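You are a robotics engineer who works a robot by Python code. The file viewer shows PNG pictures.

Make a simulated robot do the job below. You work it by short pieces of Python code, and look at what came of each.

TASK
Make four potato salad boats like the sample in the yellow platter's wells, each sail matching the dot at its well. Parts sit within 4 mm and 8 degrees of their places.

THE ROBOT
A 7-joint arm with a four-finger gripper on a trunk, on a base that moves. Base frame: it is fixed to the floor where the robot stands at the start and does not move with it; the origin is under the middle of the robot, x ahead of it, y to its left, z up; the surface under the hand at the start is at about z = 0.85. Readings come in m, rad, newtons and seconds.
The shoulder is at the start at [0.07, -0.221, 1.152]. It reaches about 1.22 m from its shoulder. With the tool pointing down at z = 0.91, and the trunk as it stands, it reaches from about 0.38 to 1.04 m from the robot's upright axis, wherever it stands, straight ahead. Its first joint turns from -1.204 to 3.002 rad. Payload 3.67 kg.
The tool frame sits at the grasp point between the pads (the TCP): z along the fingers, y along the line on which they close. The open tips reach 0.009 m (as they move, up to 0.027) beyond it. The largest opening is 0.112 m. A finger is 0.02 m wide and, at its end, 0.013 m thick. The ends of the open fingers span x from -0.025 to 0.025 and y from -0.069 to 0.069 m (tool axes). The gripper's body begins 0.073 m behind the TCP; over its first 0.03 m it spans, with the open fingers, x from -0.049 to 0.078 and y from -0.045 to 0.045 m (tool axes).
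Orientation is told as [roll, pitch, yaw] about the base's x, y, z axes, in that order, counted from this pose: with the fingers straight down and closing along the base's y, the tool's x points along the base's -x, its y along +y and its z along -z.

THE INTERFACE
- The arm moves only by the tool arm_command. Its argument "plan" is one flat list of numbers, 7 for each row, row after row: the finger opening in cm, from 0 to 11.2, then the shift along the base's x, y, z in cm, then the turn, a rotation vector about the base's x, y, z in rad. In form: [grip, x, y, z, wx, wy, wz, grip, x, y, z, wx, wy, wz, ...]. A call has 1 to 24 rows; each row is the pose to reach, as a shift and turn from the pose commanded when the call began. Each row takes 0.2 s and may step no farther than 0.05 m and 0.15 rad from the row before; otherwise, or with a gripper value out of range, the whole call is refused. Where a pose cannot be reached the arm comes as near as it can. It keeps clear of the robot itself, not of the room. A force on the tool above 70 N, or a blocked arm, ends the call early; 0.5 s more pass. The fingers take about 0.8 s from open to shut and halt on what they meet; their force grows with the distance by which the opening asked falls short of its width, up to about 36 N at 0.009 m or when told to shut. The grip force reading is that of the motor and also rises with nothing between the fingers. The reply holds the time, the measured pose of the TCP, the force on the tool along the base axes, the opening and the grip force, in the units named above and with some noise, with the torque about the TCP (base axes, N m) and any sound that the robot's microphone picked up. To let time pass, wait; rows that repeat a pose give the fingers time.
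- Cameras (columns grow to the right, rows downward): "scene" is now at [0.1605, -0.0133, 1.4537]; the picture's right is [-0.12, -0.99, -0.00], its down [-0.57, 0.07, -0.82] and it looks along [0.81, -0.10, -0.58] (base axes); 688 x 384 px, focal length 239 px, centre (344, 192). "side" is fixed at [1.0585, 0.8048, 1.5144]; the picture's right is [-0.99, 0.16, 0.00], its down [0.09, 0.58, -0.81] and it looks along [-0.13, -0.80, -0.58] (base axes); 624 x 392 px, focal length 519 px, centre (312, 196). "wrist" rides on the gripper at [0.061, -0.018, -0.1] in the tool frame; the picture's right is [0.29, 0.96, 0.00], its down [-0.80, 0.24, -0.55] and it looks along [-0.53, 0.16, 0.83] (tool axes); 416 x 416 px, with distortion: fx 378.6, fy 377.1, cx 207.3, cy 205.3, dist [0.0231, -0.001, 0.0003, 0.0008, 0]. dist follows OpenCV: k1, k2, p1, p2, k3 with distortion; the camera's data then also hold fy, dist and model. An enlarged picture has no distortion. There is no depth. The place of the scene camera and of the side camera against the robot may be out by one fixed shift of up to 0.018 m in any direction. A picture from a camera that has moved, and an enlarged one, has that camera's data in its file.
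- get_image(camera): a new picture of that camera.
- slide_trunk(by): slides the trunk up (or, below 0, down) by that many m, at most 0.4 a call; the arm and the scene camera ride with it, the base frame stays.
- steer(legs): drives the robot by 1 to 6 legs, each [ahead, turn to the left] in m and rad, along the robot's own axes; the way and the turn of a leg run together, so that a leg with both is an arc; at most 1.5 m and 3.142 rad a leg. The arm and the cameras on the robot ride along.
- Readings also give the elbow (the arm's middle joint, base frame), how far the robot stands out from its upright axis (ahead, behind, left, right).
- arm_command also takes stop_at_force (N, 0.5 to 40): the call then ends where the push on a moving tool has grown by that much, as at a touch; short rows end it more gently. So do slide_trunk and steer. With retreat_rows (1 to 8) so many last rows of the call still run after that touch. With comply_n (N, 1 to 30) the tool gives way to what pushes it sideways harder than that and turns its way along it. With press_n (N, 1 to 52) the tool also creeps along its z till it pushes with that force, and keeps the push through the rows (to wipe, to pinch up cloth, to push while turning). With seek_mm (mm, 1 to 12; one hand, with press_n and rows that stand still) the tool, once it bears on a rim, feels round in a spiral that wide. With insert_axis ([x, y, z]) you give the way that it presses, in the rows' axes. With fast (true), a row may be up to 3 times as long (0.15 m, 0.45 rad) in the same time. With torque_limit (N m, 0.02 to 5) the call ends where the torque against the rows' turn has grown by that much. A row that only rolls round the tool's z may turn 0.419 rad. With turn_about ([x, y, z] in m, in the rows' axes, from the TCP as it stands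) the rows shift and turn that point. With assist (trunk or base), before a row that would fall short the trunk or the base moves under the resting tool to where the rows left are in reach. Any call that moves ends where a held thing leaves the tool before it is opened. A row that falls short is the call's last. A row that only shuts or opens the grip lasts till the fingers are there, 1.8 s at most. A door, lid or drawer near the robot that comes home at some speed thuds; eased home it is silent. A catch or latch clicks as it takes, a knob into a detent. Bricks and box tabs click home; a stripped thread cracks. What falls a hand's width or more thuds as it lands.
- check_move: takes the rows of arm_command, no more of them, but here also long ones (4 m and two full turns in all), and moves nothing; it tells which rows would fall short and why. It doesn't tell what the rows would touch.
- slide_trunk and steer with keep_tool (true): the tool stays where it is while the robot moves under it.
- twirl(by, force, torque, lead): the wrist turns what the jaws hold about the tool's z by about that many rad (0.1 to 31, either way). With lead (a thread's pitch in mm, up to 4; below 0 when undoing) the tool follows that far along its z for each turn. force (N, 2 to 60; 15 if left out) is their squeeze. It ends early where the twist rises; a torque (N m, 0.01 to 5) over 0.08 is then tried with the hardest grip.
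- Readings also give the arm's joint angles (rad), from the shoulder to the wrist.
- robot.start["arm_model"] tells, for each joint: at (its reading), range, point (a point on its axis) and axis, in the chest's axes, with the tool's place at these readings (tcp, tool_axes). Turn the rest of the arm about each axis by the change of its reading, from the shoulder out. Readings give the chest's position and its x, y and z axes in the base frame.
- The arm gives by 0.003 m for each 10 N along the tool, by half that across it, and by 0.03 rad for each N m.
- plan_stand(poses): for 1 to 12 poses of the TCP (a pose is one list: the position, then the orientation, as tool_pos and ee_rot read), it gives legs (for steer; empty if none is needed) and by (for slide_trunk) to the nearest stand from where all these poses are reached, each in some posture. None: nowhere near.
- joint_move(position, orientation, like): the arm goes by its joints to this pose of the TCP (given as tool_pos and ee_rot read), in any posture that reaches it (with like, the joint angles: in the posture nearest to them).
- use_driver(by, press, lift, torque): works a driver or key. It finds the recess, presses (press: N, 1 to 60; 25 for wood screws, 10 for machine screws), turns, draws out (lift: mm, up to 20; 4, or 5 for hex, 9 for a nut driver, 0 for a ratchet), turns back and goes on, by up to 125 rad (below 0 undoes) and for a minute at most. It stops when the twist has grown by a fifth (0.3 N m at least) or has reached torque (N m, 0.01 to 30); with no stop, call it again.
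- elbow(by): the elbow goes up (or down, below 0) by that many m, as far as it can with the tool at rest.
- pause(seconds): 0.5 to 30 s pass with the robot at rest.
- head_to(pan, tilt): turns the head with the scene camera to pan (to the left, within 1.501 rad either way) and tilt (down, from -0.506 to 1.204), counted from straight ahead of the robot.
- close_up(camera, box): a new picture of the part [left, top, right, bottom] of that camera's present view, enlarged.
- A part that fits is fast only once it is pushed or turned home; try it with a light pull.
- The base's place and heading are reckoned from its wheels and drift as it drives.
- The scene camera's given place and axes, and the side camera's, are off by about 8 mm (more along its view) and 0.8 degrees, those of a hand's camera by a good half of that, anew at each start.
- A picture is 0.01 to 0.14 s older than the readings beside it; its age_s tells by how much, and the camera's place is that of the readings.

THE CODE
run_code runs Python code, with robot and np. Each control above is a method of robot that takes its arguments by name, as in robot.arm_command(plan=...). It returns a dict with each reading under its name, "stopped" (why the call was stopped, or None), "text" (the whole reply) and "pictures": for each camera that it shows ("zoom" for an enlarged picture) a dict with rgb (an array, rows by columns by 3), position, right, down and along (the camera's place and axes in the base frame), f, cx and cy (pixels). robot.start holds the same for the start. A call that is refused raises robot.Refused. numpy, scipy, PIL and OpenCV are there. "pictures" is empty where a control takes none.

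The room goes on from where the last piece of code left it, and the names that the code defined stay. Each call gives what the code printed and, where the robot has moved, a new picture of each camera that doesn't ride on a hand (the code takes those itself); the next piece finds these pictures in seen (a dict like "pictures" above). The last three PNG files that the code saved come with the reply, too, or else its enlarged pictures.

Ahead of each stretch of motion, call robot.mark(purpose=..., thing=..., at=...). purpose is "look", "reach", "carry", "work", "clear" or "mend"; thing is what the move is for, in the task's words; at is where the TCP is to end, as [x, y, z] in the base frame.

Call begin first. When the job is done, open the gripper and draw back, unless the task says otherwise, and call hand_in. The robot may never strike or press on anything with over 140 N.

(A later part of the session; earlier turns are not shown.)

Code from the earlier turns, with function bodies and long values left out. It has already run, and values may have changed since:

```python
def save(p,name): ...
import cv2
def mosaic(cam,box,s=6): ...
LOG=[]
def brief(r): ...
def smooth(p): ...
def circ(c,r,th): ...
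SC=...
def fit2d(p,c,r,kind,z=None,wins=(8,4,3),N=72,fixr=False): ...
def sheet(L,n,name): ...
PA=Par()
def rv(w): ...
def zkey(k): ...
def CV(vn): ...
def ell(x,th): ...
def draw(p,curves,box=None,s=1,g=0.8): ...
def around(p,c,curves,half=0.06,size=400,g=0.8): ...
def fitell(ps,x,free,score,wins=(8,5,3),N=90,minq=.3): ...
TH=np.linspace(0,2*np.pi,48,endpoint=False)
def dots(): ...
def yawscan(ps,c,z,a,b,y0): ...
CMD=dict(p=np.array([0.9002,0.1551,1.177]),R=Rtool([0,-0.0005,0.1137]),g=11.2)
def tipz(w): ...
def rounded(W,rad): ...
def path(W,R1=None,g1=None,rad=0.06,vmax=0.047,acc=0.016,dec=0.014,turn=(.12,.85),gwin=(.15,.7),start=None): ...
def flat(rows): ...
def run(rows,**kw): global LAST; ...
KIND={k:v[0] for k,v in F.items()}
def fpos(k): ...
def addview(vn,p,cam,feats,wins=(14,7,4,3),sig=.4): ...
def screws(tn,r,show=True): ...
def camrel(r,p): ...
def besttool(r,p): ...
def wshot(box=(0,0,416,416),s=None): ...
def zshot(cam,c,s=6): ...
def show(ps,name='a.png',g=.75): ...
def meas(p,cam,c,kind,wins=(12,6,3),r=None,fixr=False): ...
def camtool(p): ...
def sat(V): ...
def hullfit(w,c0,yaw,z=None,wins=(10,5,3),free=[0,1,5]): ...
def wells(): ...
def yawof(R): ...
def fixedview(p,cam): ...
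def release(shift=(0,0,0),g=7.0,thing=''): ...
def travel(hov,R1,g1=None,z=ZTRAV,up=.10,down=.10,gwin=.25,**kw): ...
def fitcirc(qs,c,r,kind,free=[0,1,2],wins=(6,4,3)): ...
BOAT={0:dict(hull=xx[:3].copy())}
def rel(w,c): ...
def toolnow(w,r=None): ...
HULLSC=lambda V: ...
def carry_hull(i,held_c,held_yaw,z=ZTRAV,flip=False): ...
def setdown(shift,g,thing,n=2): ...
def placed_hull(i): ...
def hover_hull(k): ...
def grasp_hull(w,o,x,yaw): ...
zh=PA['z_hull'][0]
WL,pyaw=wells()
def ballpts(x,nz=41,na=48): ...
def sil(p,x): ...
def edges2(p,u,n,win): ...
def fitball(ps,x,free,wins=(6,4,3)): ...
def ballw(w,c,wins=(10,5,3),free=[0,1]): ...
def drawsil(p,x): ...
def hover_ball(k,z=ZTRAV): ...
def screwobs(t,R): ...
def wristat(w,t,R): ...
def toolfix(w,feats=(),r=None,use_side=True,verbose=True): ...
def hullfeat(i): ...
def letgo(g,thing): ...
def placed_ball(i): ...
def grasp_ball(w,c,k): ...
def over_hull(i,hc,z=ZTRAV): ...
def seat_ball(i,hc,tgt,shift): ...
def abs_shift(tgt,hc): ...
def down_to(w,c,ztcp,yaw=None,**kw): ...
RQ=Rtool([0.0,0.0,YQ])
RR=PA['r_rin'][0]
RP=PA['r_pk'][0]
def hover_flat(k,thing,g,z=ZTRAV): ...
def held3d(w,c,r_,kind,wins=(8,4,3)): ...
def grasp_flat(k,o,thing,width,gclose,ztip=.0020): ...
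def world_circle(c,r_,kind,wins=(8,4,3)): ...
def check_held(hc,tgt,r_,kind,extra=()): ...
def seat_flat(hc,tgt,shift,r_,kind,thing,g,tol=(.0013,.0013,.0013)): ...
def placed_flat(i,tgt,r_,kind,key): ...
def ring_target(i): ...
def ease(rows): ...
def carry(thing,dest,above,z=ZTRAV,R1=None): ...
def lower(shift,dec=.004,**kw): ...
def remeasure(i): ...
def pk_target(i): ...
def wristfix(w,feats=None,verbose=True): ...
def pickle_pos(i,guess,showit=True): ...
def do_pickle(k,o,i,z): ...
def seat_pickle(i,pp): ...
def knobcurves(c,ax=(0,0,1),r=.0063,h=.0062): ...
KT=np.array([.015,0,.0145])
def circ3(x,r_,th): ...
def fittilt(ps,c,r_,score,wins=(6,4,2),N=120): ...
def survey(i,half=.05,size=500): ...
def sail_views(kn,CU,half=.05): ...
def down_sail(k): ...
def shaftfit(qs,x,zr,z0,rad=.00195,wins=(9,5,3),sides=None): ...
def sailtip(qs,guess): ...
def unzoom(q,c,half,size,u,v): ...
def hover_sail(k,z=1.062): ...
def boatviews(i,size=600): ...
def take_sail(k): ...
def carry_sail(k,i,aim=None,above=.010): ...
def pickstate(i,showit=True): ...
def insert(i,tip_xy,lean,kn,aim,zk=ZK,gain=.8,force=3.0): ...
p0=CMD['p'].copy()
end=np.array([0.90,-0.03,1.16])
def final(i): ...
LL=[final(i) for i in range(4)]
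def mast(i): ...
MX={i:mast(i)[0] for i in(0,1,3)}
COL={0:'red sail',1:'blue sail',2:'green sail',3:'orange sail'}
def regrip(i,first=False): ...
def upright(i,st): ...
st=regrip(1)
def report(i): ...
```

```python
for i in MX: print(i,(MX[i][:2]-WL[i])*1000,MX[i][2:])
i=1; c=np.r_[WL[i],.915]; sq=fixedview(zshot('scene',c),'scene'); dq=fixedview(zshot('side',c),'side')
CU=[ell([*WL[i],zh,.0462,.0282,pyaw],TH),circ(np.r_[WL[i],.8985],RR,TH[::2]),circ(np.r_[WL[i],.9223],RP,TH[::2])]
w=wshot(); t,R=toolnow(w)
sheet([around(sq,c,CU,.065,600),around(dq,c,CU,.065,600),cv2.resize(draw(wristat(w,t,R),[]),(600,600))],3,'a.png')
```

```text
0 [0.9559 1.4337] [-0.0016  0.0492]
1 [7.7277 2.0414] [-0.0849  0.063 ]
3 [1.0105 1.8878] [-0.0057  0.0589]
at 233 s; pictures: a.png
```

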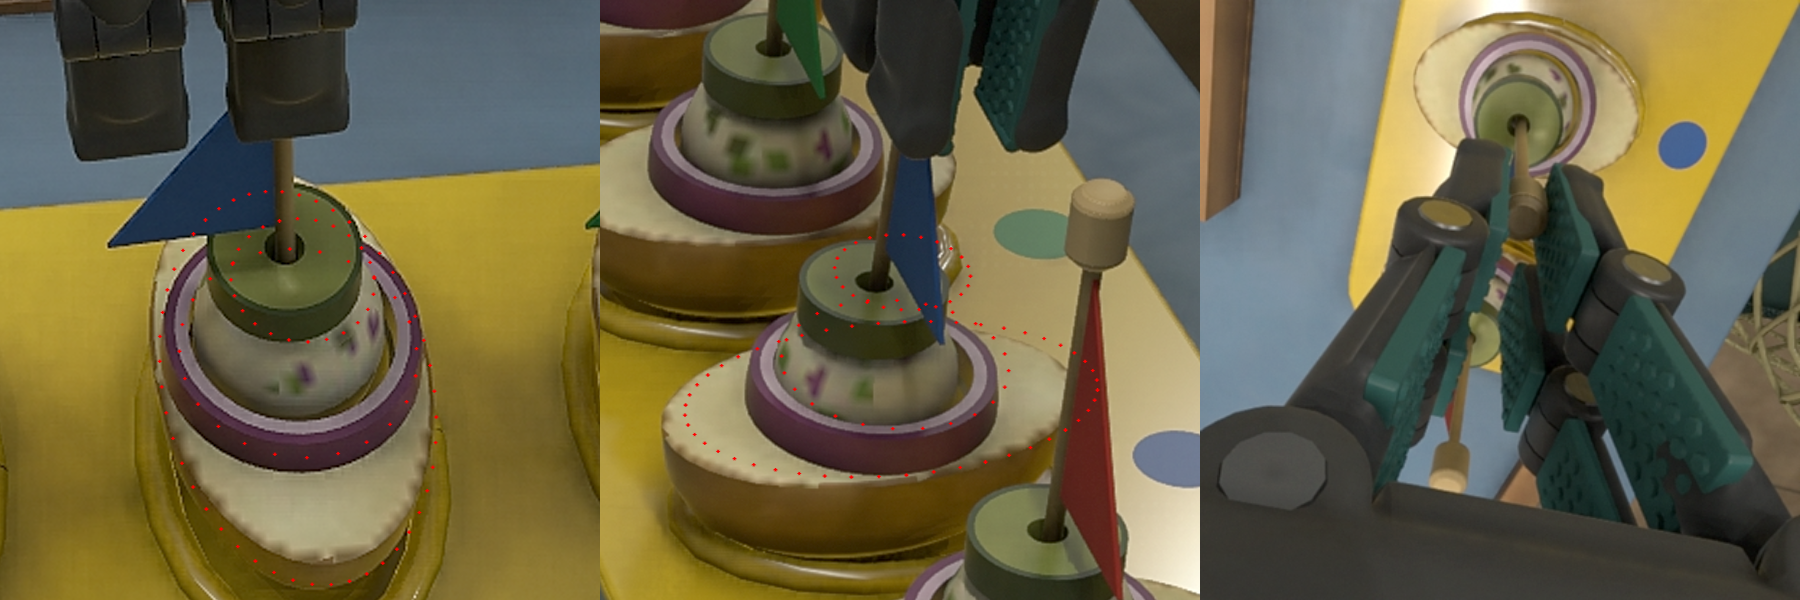

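```python
def state(i,g_ring,g_pk,g_hull,showit=True):
    c=np.r_[WL[i],.915]; sq=fixedview(zshot('scene',c),'scene'); dq=fixedview(zshot('side',c),'side')
    w=wshot(); t0,R0_=toolnow(w); fs=[([*fpos('d'+'RBGO'[j]),PA['r_dot'][0],PA['r_dot'][0],0],SC[KIND['d'+'RBGO'[j]]],(6,3,2)) for j in(i,)]
    t,R=toolfix(w,fs,use_side=False,verbose=False); wq=wristat(w,t,R); out={}
    for key,r_,g,z in(('ring',RR,g_ring,.8985),('pk',RP,g_pk,.9223)):
        y,n,m=fittilt([sq,dq],np.r_[WL[i]+g,z],r_,SC[key],wins=(9,6,4,2)); out[key]=y; print(key,'vs well',np.round((y[:2]-WL[i])*1000,2),round(y[2],4),np.round(np.degrees(y[3:]),1),n,m)
    y,*s3=fitell([sq,dq],[*(WL[i]+g_hull),zh,.0462,.0282,pyaw],[0,1,5],HULLSC,wins=(9,5,3)); out['hull']=y; print('hull outline vs well',np.round((y[:2]-WL[i])*1000,2),'yaw',round(np.degrees(y[5]-pyaw),1),s3)
    y2,*s4=fitell([wq],[*(WL[i]+g_hull),zh,.0462,.0282,pyaw],[0,1,5],HULLSC,wins=(5,3,2)); print('hull by wrist',np.round((y2[:2]-WL[i])*1000,2),'yaw',round(np.degrees(y2[5]-pyaw),1),s4)
    kn=t+R@KT; ax=-R[:,2]/-R[2,2]; x0=[*(kn[:2]+ax[:2]*(.9224-kn[2])),ax[0],ax[1]]; wz=wristat(wshot((165,30,269,134)),t,R)
    x,n,m,X=shaftfit([sq,dq,wz],x0,(.927,kn[2]-.042),.9224,wins=(7,4,3)); print('shaft vs well',np.round((x[:2]-WL[i])*1000,2),'lean',np.round(x[2:]*1000,1),'tool axis',np.round(ax[:2]*1000,1),n,m,'knob',np.round((kn[:2]-WL[i])*1000,2),round(kn[2],4)); out['x']=x; out['kn']=kn
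    CU=[ell(out['hull'],TH),circ3(out['ring'],RR,TH[::2]),circ3(out['pk'],RP,TH[::2]),X[::4]]
    if showit: sheet([around(sq,c,CU,.065,550),around(dq,c,CU,.065,550),cv2.resize(draw(wz,CU),(550,550))],3,'a.png')
    return out
s1=state(1,np.array([.006,.0015]),np.array([.0065,.002]),np.array([.0045,.001]))
```

```text
ring vs well [5.08 0.88] 0.8986 [0.1 0.4] 181 181
pk vs well [7.14 3.22] 0.9226 [0.2 0.6] 166 166
hull outline vs well [4.55 1.  ] yaw 2.3 [77, 113, 0.6837379367187704]
hull by wrist [4.05 1.04] yaw -0.1 [48, 50, 0.4649401065310709]
shaft vs well [6.01 3.04] lean [-53.4  55.8] tool axis [-83.1  63.3] 69 69 knob [2.3  7.32] 0.9956
at 233 s; pictures: a.png
```

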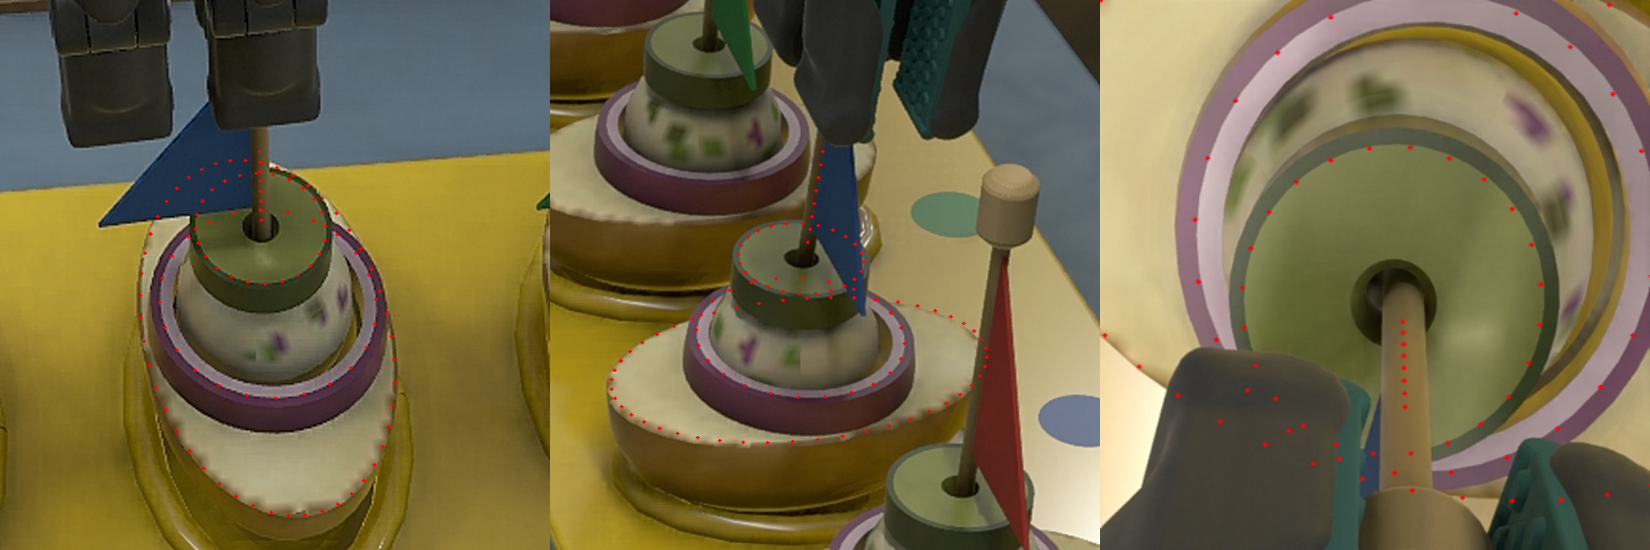

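```python
def steer_pick(i,s,tip_goal,axis_goal,dz=0.,n=7,force=5.):
    "move so that the tool-axis point (vs well) and the tool's lean reach the goals"
    p0,R0_=CMD['p'].copy(),CMD['R'].copy(); arm=R0_@(KT+[0,0,.1135]); tip0=p0+arm; ax=(-R0_[:,2]/-R0_[2,2])[:2]
    tipnow=s['kn'][:2]-ax*.1135-WL[i]; dl=ax-np.array(axis_goal); wv=np.array([dl[1],-dl[0],0.]); dxy=np.array(tip_goal)-tipnow
    fs=[(1-np.cos(np.pi*k/n))/2 for k in range(1,n+1)]; rows=[(tip0+np.r_[dxy*f,dz*min(1,2.5*f)]-rv(wv*f)@arm,rv(wv*f)@R0_,CMD['g']) for f in fs]
    print('tip now',tipnow*1000,'shift',dxy*1000,'turn',wv)
    robot.mark(purpose='mend',thing='potato salad boat with the '+COL[i],at=list(map(float,rows[-1][0])))
    return run(rows,stop_at_force=force)
r=steer_pick(1,s1,[-.0032,-.0008],[.03,.004],dz=.0010,n=9)
s1=state(1,np.array([.001,.0005]),np.array([-.0005,.001]),np.array([.0005,.0005]))
```

```text
tip now [11.97    0.1462] shift [-15.17    -0.9462] turn [0.0592 0.1152 0.    ]
t 234.8 pos [ 0.8015 -0.0218  1.0115] rot [0.027 0.006 1.65 ] F [-0.9, 0.0, -0.6] w 0.012 ff 17.5 stop None
   err mm [0.2 1.5 0.4] mrad [-4.3 -3.8  1.2]
    ["joints allow a turn about the tool's z of: [2.967, -2.793]"]
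ring vs well [-0.86  0.47] 0.8986 [0.3 0.2] 185 188
pk vs well [-3.08  0.56] 0.9225 [0.6 0.2] 187 188
hull outline vs well [-1.65  0.54] yaw 1.8 [80, 109, 0.5454302849488868]
hull by wrist [-0.46  0.16] yaw 3.0 [49, 53, 0.5108146373025441]
shaft vs well [-2.71 -0.77] lean [22.3  1.8] tool axis [26.9  7.8] 78 90 knob [-0.82 -1.05] 0.997
at 235 s; pictures: scene, side, a.png
```

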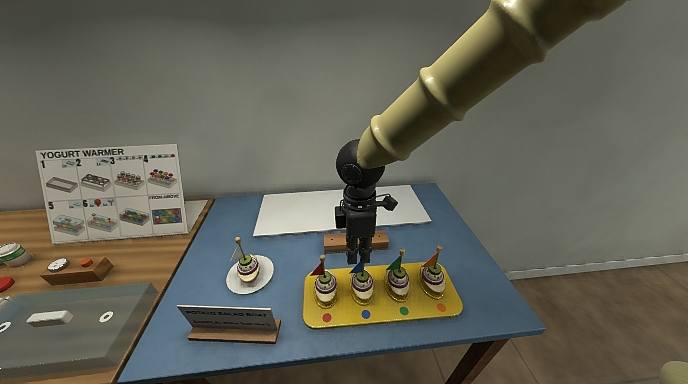

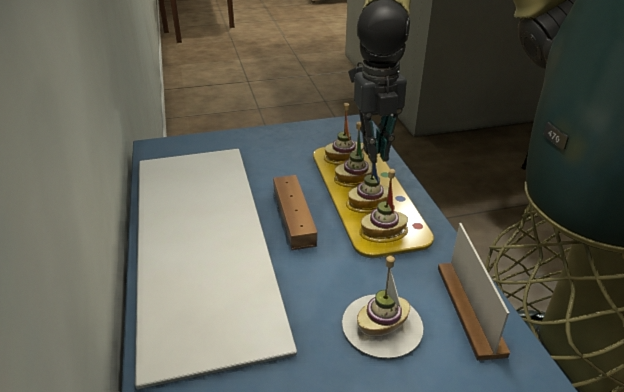

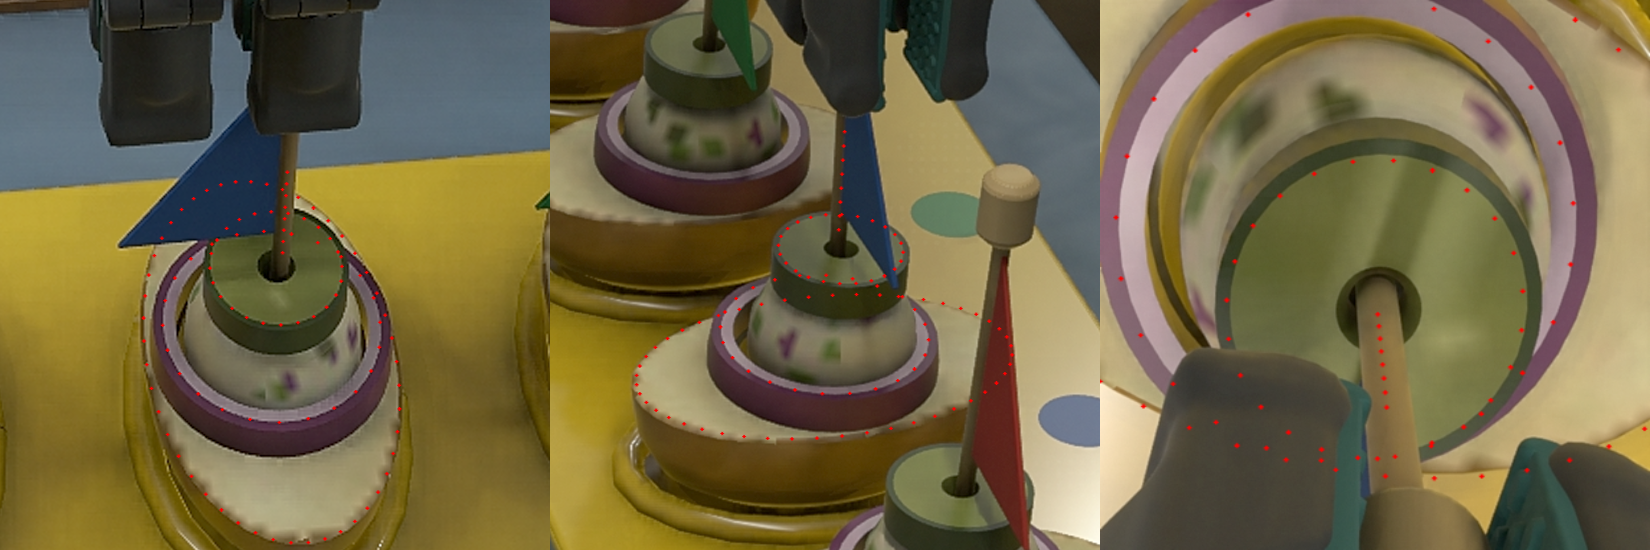

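```python
r=steer_pick(1,s1,[.0007,.0002],[.003,-.004],dz=0.,n=4)
s1=state(1,np.array([-.0008,.0005]),np.array([0,.0006]),np.array([-.001,.0005]))
```

```text
tip now [-4.2631 -1.4788] shift [4.9631 1.6788] turn [ 0.0077 -0.0273  0.    ]
t 236.0 pos [ 0.8038 -0.0214  1.0115] rot [ 0.008 -0.002  1.652] F [0.0, 0.5, 0.4] w 0.012 ff 17.8 stop None
   err mm [1.  1.2 0.3] mrad [-2.6  5.1  3.2]
    ["joints allow a turn about the tool's z of: [2.967, -2.793]"]
ring vs well [-0.83  0.41] 0.8986 [0.1 0.3] 182 182
pk vs well [0.62 0.87] 0.9225 [ 1. -0.] 186 186
hull outline vs well [-1.65  0.54] yaw 1.8 [73, 108, 0.7047831205502336]
hull by wrist [-2.16  0.14] yaw -0.5 [49, 52, 0.37720775102974]
shaft vs well [0.97 0.33] lean [ -1.1 -11.6] tool axis [ 6.1 -1.4] 85 90 knob [ 1.36 -0.68] 0.9968
at 236 s; pictures: scene, side, a.png
```

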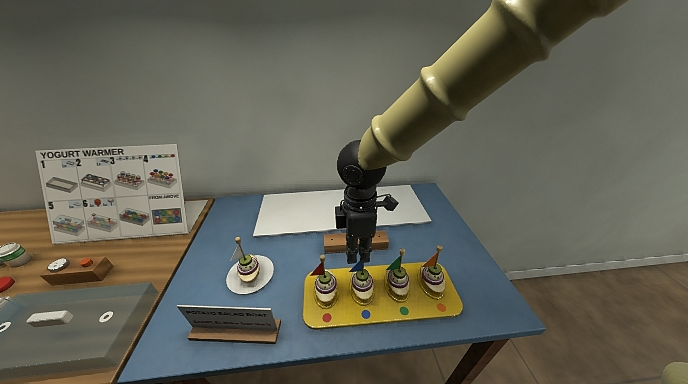

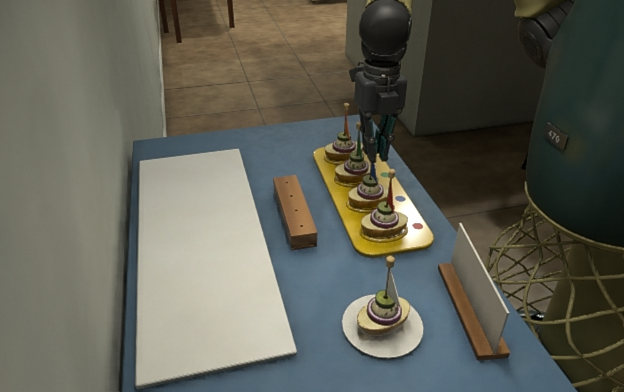

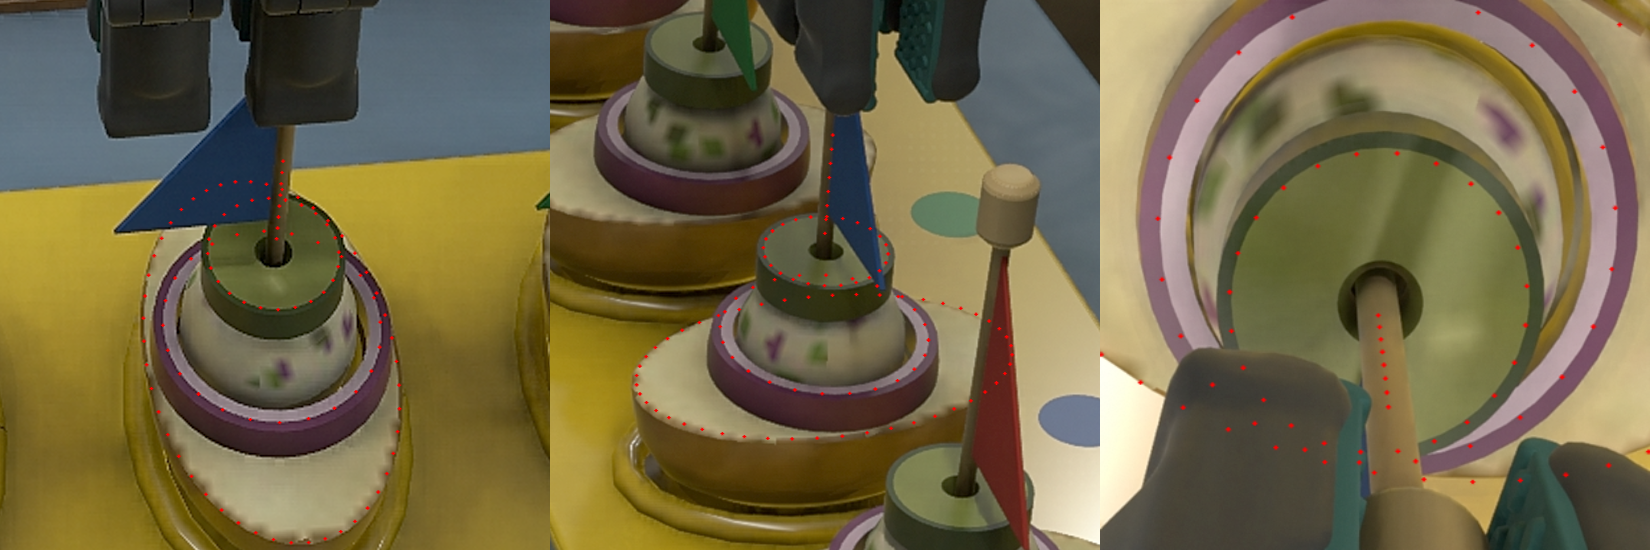

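```python
p0,R0c=CMD['p'].copy(),CMD['R'].copy()
rows=[(p0+[-.0005,0,-.0007*k],R0c,CMD['g']) for k in range(1,6)]
robot.mark(purpose='work',thing='blue sail',at=list(map(float,p0-[0,0,.0015])))
r=robot.arm_command(plan=flat(rows),stop_at_force=2.2); LOG.append(r); LAST=r; brief(r)
CMD.update(p=np.r_[rows[-1][0][:2],r['tool_pos'][2]-.0004] if r['stopped'] else rows[-1][0])
s1=state(1,np.array([-.0008,.0005]),np.array([.0005,.0008]),np.array([-.001,.0005]),False)
if r['stopped'] and np.abs(s1['x'][:2]-WL[1]).max()<.002:
    letgo(3.4,'blue sail'); st=regrip(3)
    def mast(i,g=(0,0.)):
        sq,dq,L=boatviews(i,450); x,n,m,X=shaftfit([sq,dq],[*(WL[i]+[.0005,.0005]),*g],(.927,.982),.9224,wins=(8,6,4,3)); c=np.r_[WL[i],.945]
        return x,[around(q,c,[X[::3]],.075,450) for q in(sq,dq)]
    sheet(report(1),2,'b.png')
```

```text
t 237.3 pos [ 0.8038 -0.0217  1.0098] rot [0.008 0.    1.652] F [0.0, 0.2, 0.9] w 0.012 ff 17.4 stop stopped in row 4: the force on the tool changed by as much as was asked; the commanded pose now lies on the row's line, as far along as the tool got
ring vs well [-0.83  0.42] 0.8986 [0.1 0.3] 182 182
pk vs well [0.73 1.  ] 0.9224 [0.7 0. ] 180 182
hull outline vs well [-1.59  0.58] yaw 2.0 [75, 112, 0.7977674725291618]
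hull by wrist [-2.23  0.21] yaw -0.5 [48, 50, 0.3392101740470874]
shaft vs well [1.02 0.35] lean [-3.3 -8. ] tool axis [6.  0.7] 84 90 knob [ 1.24 -0.31] 0.9952
t 238.1 pos [ 0.8034 -0.02    1.0098] rot [0.008 0.    1.652] F [0.9, 0.7, 1.1] w 0.0344 ff 0.1 stop None
   err mm [1.1 2.6 0.4] mrad [-4.6  5.   3.2]
    ['mean force: [-0.05, 0.21, 0.24]', "joints allow a turn about the tool's z of: [2.967, -2.793]"]
t 240.6 pos [ 0.8178 -0.2025  1.0077] rot [0.002 0.057 1.652] F [-0.6, -0.1, -0.6] w 0.0344 ff 0.2 stop None
   err mm [ 1.4  0.1 -0.9] mrad [1.9 3.3 4.2]
    ["joints allow a turn about the tool's z of: [4.014, -2.443]"]
knob in tool [0.0151 0.0002 0.0135]
t 241.4 pos [ 0.8173 -0.2019  1.0072] rot [0.002 0.057 1.652] F [0.5, 0.8, -0.2] w 0.0118 ff 20.1 stop None
   err mm [ 0.9  0.7 -1.4] mrad [1.9 3.3 4.2]
    ['mean force: [-0.17, -0.06, 0.17]', "joints allow a turn about the tool's z of: [4.014, -2.443]"]
shaft low end vs slice [-0.41  0.77] vs ball hole [-0.62  0.59] lean mrad [-0.7 68.3] 86 90 | knob [ 0.8193 -0.217   0.9946] vs slice [-0.2   5.75] tip z 0.8811
blue sail point [1.4 1.3] slice [0.7 2.1] mid [0.3 2.4] knob [-0.6  3.4] lean [-1.  1.]
at 241 s; pictures: scene, side, b.png
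```

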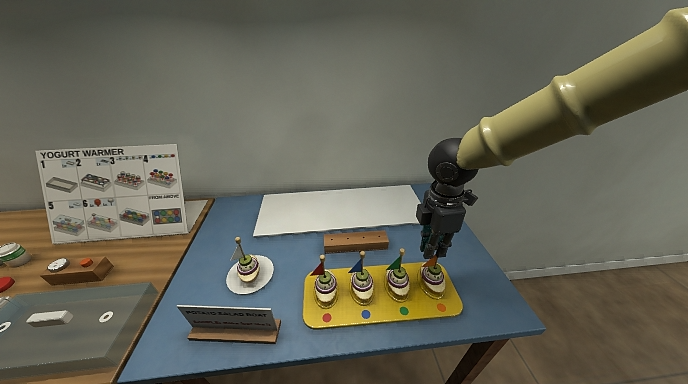

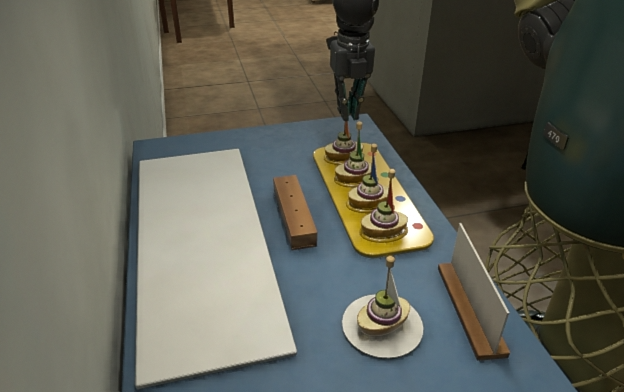

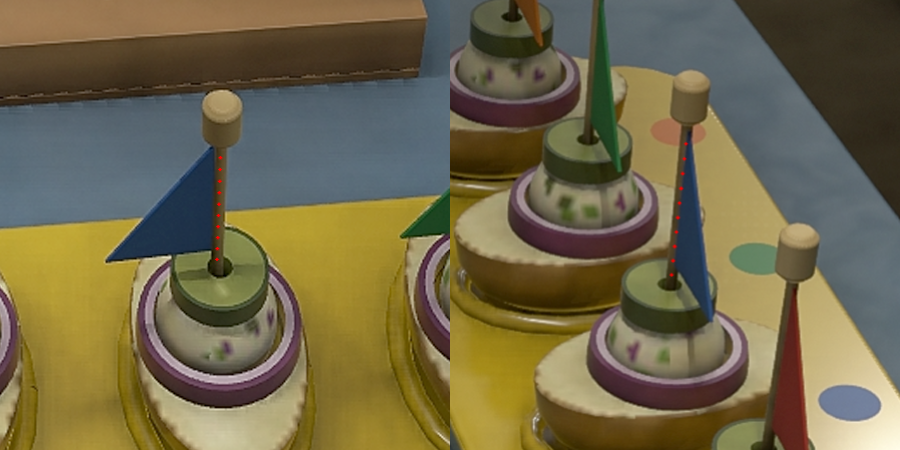

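```python
robot.mark(purpose='mend',thing='orange sail',at=list(map(float,CMD['p']+[0,-.007,0])))
r,x,kn=upright(3,st)
```

```text
ball vs well [1.1662 0.2709] tip shift [-0.1174  1.5522] turn [0.0756 0.0032 0.    ]
t 242.5 pos [ 0.8167 -0.2096  1.0119] rot [-0.007 -0.015  1.651] F [0.1, -0.2, -0.2] w 0.0118 ff 19.7 stop None
   err mm [0.  0.7 0.4] mrad [ 2.6 -3.2  3.4]
    ["joints allow a turn about the tool's z of: [4.189, -2.443]"]
t 243.7 pos [ 0.8185 -0.2099  1.0094] rot [-0.004 -0.011  1.651] F [-0.4, 0.4, 1.2] w 0.0118 ff 19.1 stop stopped in row 4: the force on the tool changed by as much as was asked; the commanded pose now lies on the row's line, as far along as the tool got
shaft low end vs slice [ 0.46 -1.28] vs ball hole [ 0.25 -1.47] lean mrad [  4.4 -13.4] 90 90 | knob [ 0.8203 -0.2244  0.9951] vs slice [ 0.77 -1.74] tip z 0.8816
slice vs well [1.5336 0.4091] 0.9218678715628598 [1.7924 0.238 ] shaft vs well [ 1.7555 -0.4537]
at 244 s; pictures: scene, side, a.png
```

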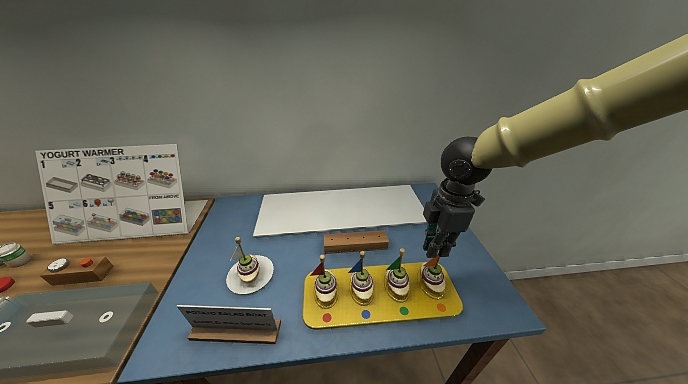

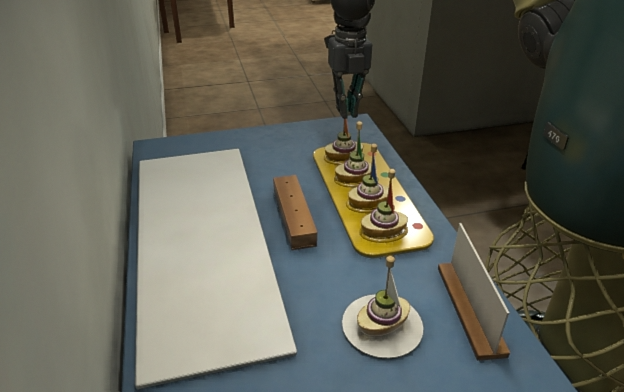

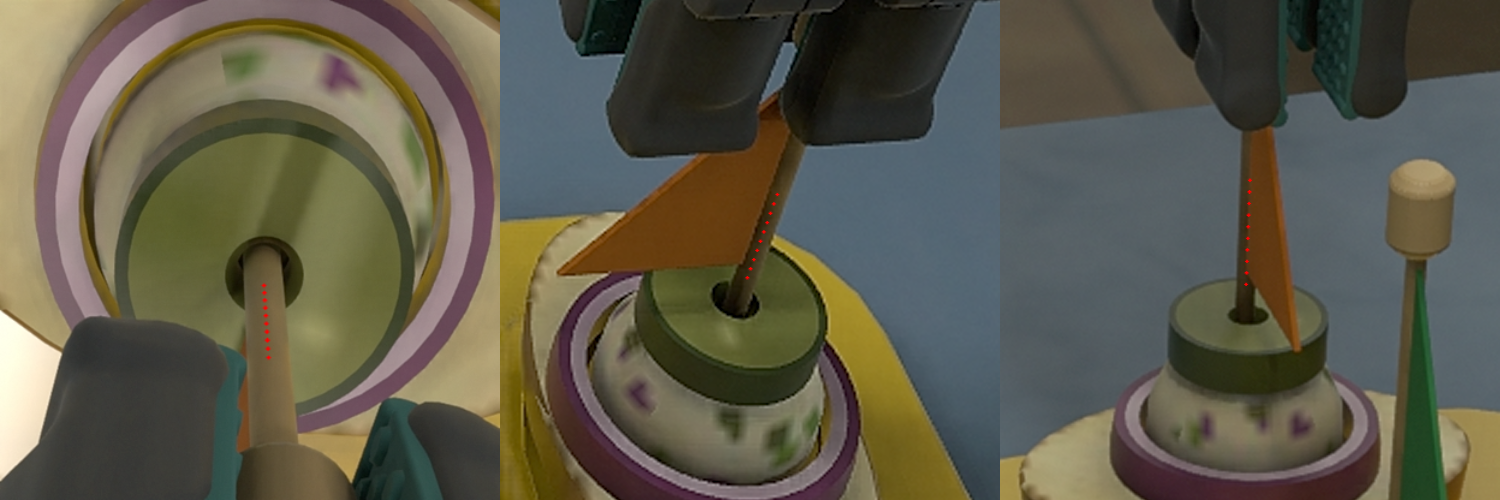

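```python
letgo(3.6,'orange sail'); p0=CMD['p'].copy(); end=np.array([0.90,-0.20,1.16])
robot.mark(purpose='clear',thing='potato salad boats',at=list(map(float,end)))
r=run(path([[p0[0],p0[1],1.11],end],RQ,11.2,rad=[(.06,.08)],gwin=(.35,1),acc=.014))
BOAT[1]['hull'][:2]=WL[1]+[-.001,.0003]; BOAT[1]['ring'][:2]=WL[1]+[-.0008,.0004]
def final(i):
    survey(i); sq,dq,L=boatviews(i,450); c=np.r_[WL[i],.945]
    x,n,m,X=shaftfit([sq,dq],[*(WL[i]+[.0005,.001]),-.01,.02],(.927,.982),.9224,wins=(7,5,4,3))
    at=lambda z:np.round((x[:2]+x[2:]*(z-.9224)-WL[i])*1000,1)
    g=np.r_[x[:2]+x[2:]*.01+.036*np.array([-np.sin(pyaw),np.cos(pyaw)]),.9315]; (st,e),obs=sailtip([(sq,'s'),(dq,'d')],g); d=st[:2]-(x[:2]+x[2:]*(st[2]-.9224))
    print('   mast: point',at(.882),'slice',at(.9224),'mid',at(.942),'knob',at(.9955),'lean',np.round(np.degrees(x[2:]),1),n,m,'| sail yaw deg',round(np.degrees(np.arctan2(d[1],d[0])-np.pi/2-pyaw),1),'tip z',round(st[2],4))
    return [around(q,c,[X[::4],ell([*WL[i],zh,.0462,.0282,pyaw],TH[::2])],.08,450) for q in(sq,dq)]
LL=[final(i) for i in range(4)]; sheet([l[0] for l in LL]+[l[1] for l in LL],4,'a.png')
MF=mosaic('scene',[222,215,470,335],4.5); save(MF,'b.png')
sq=fixedview(MF,'scene'); smooth(sq)
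for k in('dR','dO','pS'):
    o=fit2d(sq,fpos(k),PA['r_'+KIND[k][:3]][0],KIND[k],wins=(5,3,2)); print(k,'moved mm',np.round((o['c']-fpos(k))*1000,2))
```

```text
t 244.2 pos [ 0.819  -0.2091  1.0097] rot [-0.004 -0.011  1.651] F [0.1, -0.4, 0.4] w 0.0354 ff 0.1 stop None
   err mm [2.3 1.6 0.7] mrad [-5.4 -0.6  3.4]
    ['mean force: [-0.18, 0.43, 0.32]', "joints allow a turn about the tool's z of: [4.189, -2.443]"]
t 246.2 pos [ 0.9014 -0.1977  1.1609] rot [0.   0.   1.65] F [0.5, -0.3, 0.4] w 0.1119 ff 0.1 stop None
   err mm [1.4 2.3 0.9] mrad [-0.   0.   2.3]
    ["joints allow a turn about the tool's z of: [4.189, -2.269]"]
0 pk vs well mm [1.27 1.13] z 0.9225 tilt deg [0.1 0.3] 177 177
0 ring vs well mm [ 1.61 -0.05] z 0.8986 tilt deg [-0.1  0. ] 185 187
   hull outline vs well [0.05 0.2 ] yaw -0.4 [84, 117, 0.5320207388596538]
   mast: point [2.  0.8] slice [0.5 1.4] mid [-0.2  1.7] knob [-2.3  2.5] lean [-2.2  0.9] 56 60 | sail yaw deg -0.8 tip z 0.932
1 pk vs well mm [0.65 1.16] z 0.9225 tilt deg [0.2 0.2] 177 178
1 ring vs well mm [-0.85  0.58] z 0.8986 tilt deg [0.  0.1] 183 187
   hull outline vs well [-1.74  0.68] yaw 1.6 [76, 112, 0.7358236448196984]
   mast: point [1.5 1.5] slice [0.8 2.2] mid [0.5 2.6] knob [-0.3  3.6] lean [-0.9  1.1] 58 58 | sail yaw deg 1.6 tip z 0.932
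2 pk vs well mm [-0.18 -0.23] z 0.9224 tilt deg [0.2 0. ] 180 183
2 ring vs well mm [0.07 0.38] z 0.8986 tilt deg [0.1 0.1] 185 192
   hull outline vs well [0.46 0.56] yaw -0.1 [77, 119, 0.8996432021091086]
   mast: point [ 0.3 -0.3] slice [0.1 1. ] mid [-0.   1.6] knob [-0.3  3.2] lean [-0.3  1.8] 55 57 | sail yaw deg -0.6 tip z 0.9315
3 pk vs well mm [1.12 0.83] z 0.9224 tilt deg [0.6 0.5] 178 179
3 ring vs well mm [0.83 0.87] z 0.8986 tilt deg [0.1 0.2] 182 184
   hull outline vs well [-0.29  0.67] yaw -0.3 [88, 119, 0.6384188143207224]
   mast: point [ 2.1 -0.4] slice [1.1 1.8] mid [0.5 2.8] knob [-0.9  5.7] lean [-1.5  3.1] 54 56 | sail yaw deg -0.2 tip z 0.9303
dR moved mm [0.31 0.46 0.  ]
dO moved mm [0.46 0.19 0.  ]
pS moved mm [0.24 0.65 0.  ]
at 246 s; pictures: scene, side, a.png, b.png
```

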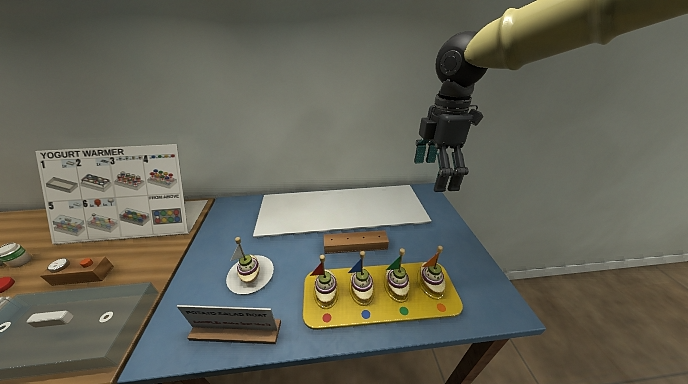

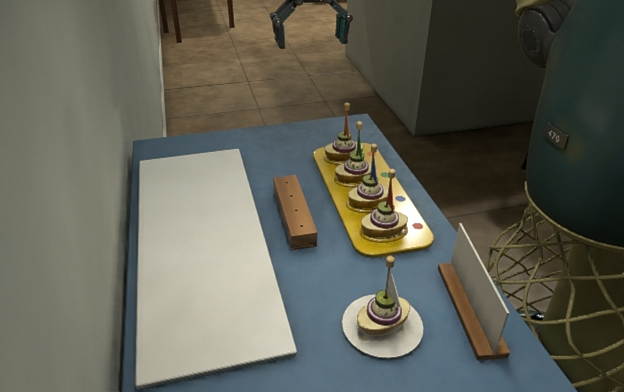

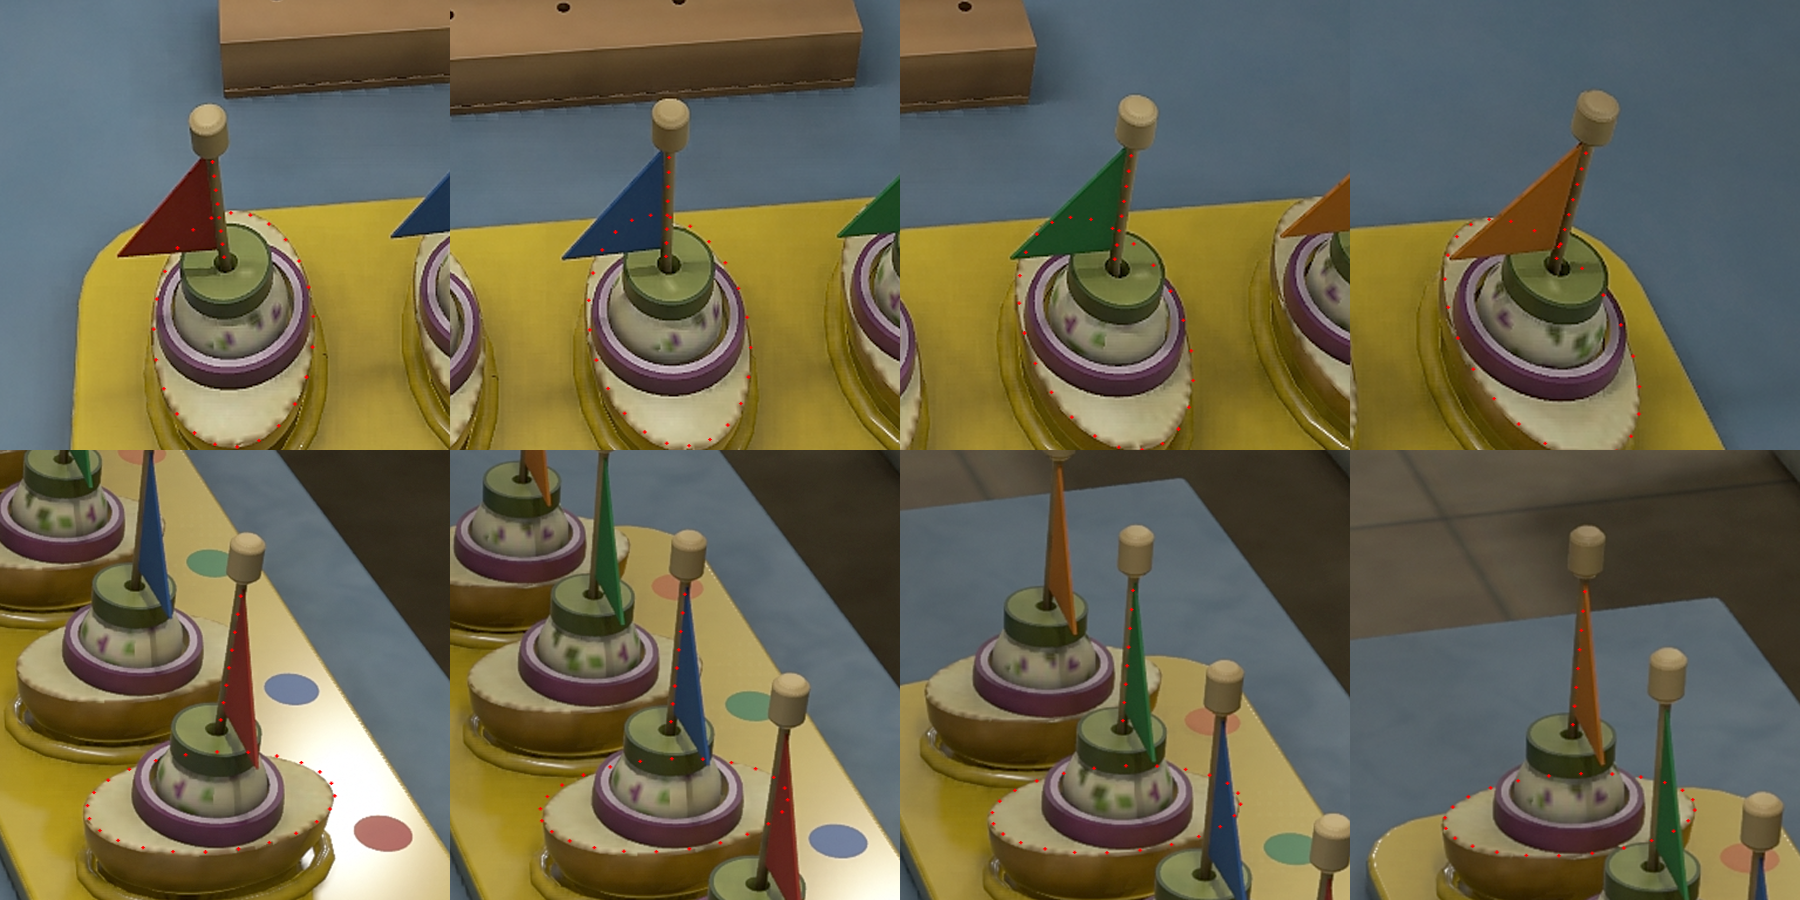

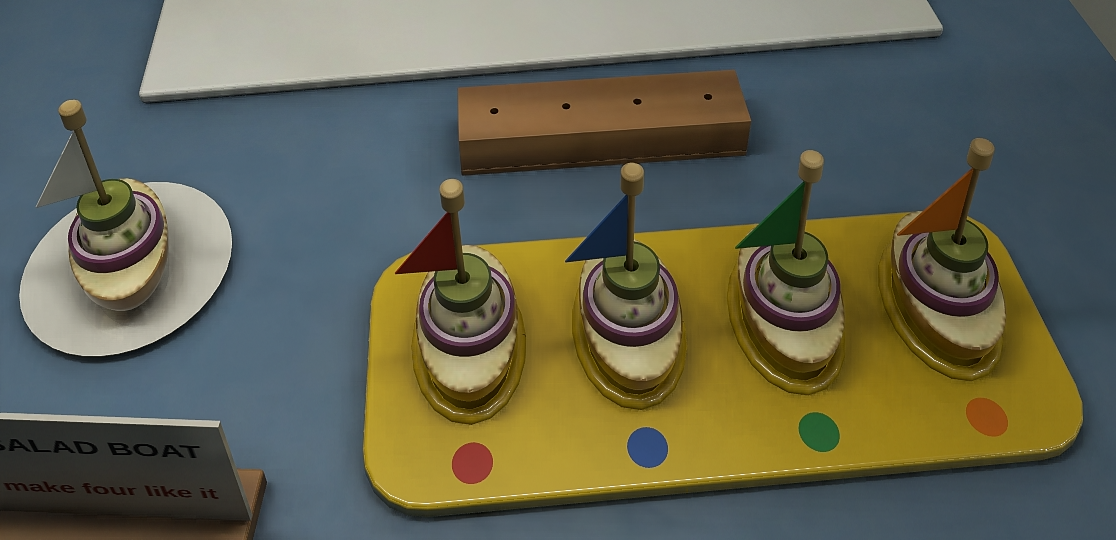

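Request:
hand_in()

```text
Handed in.
```

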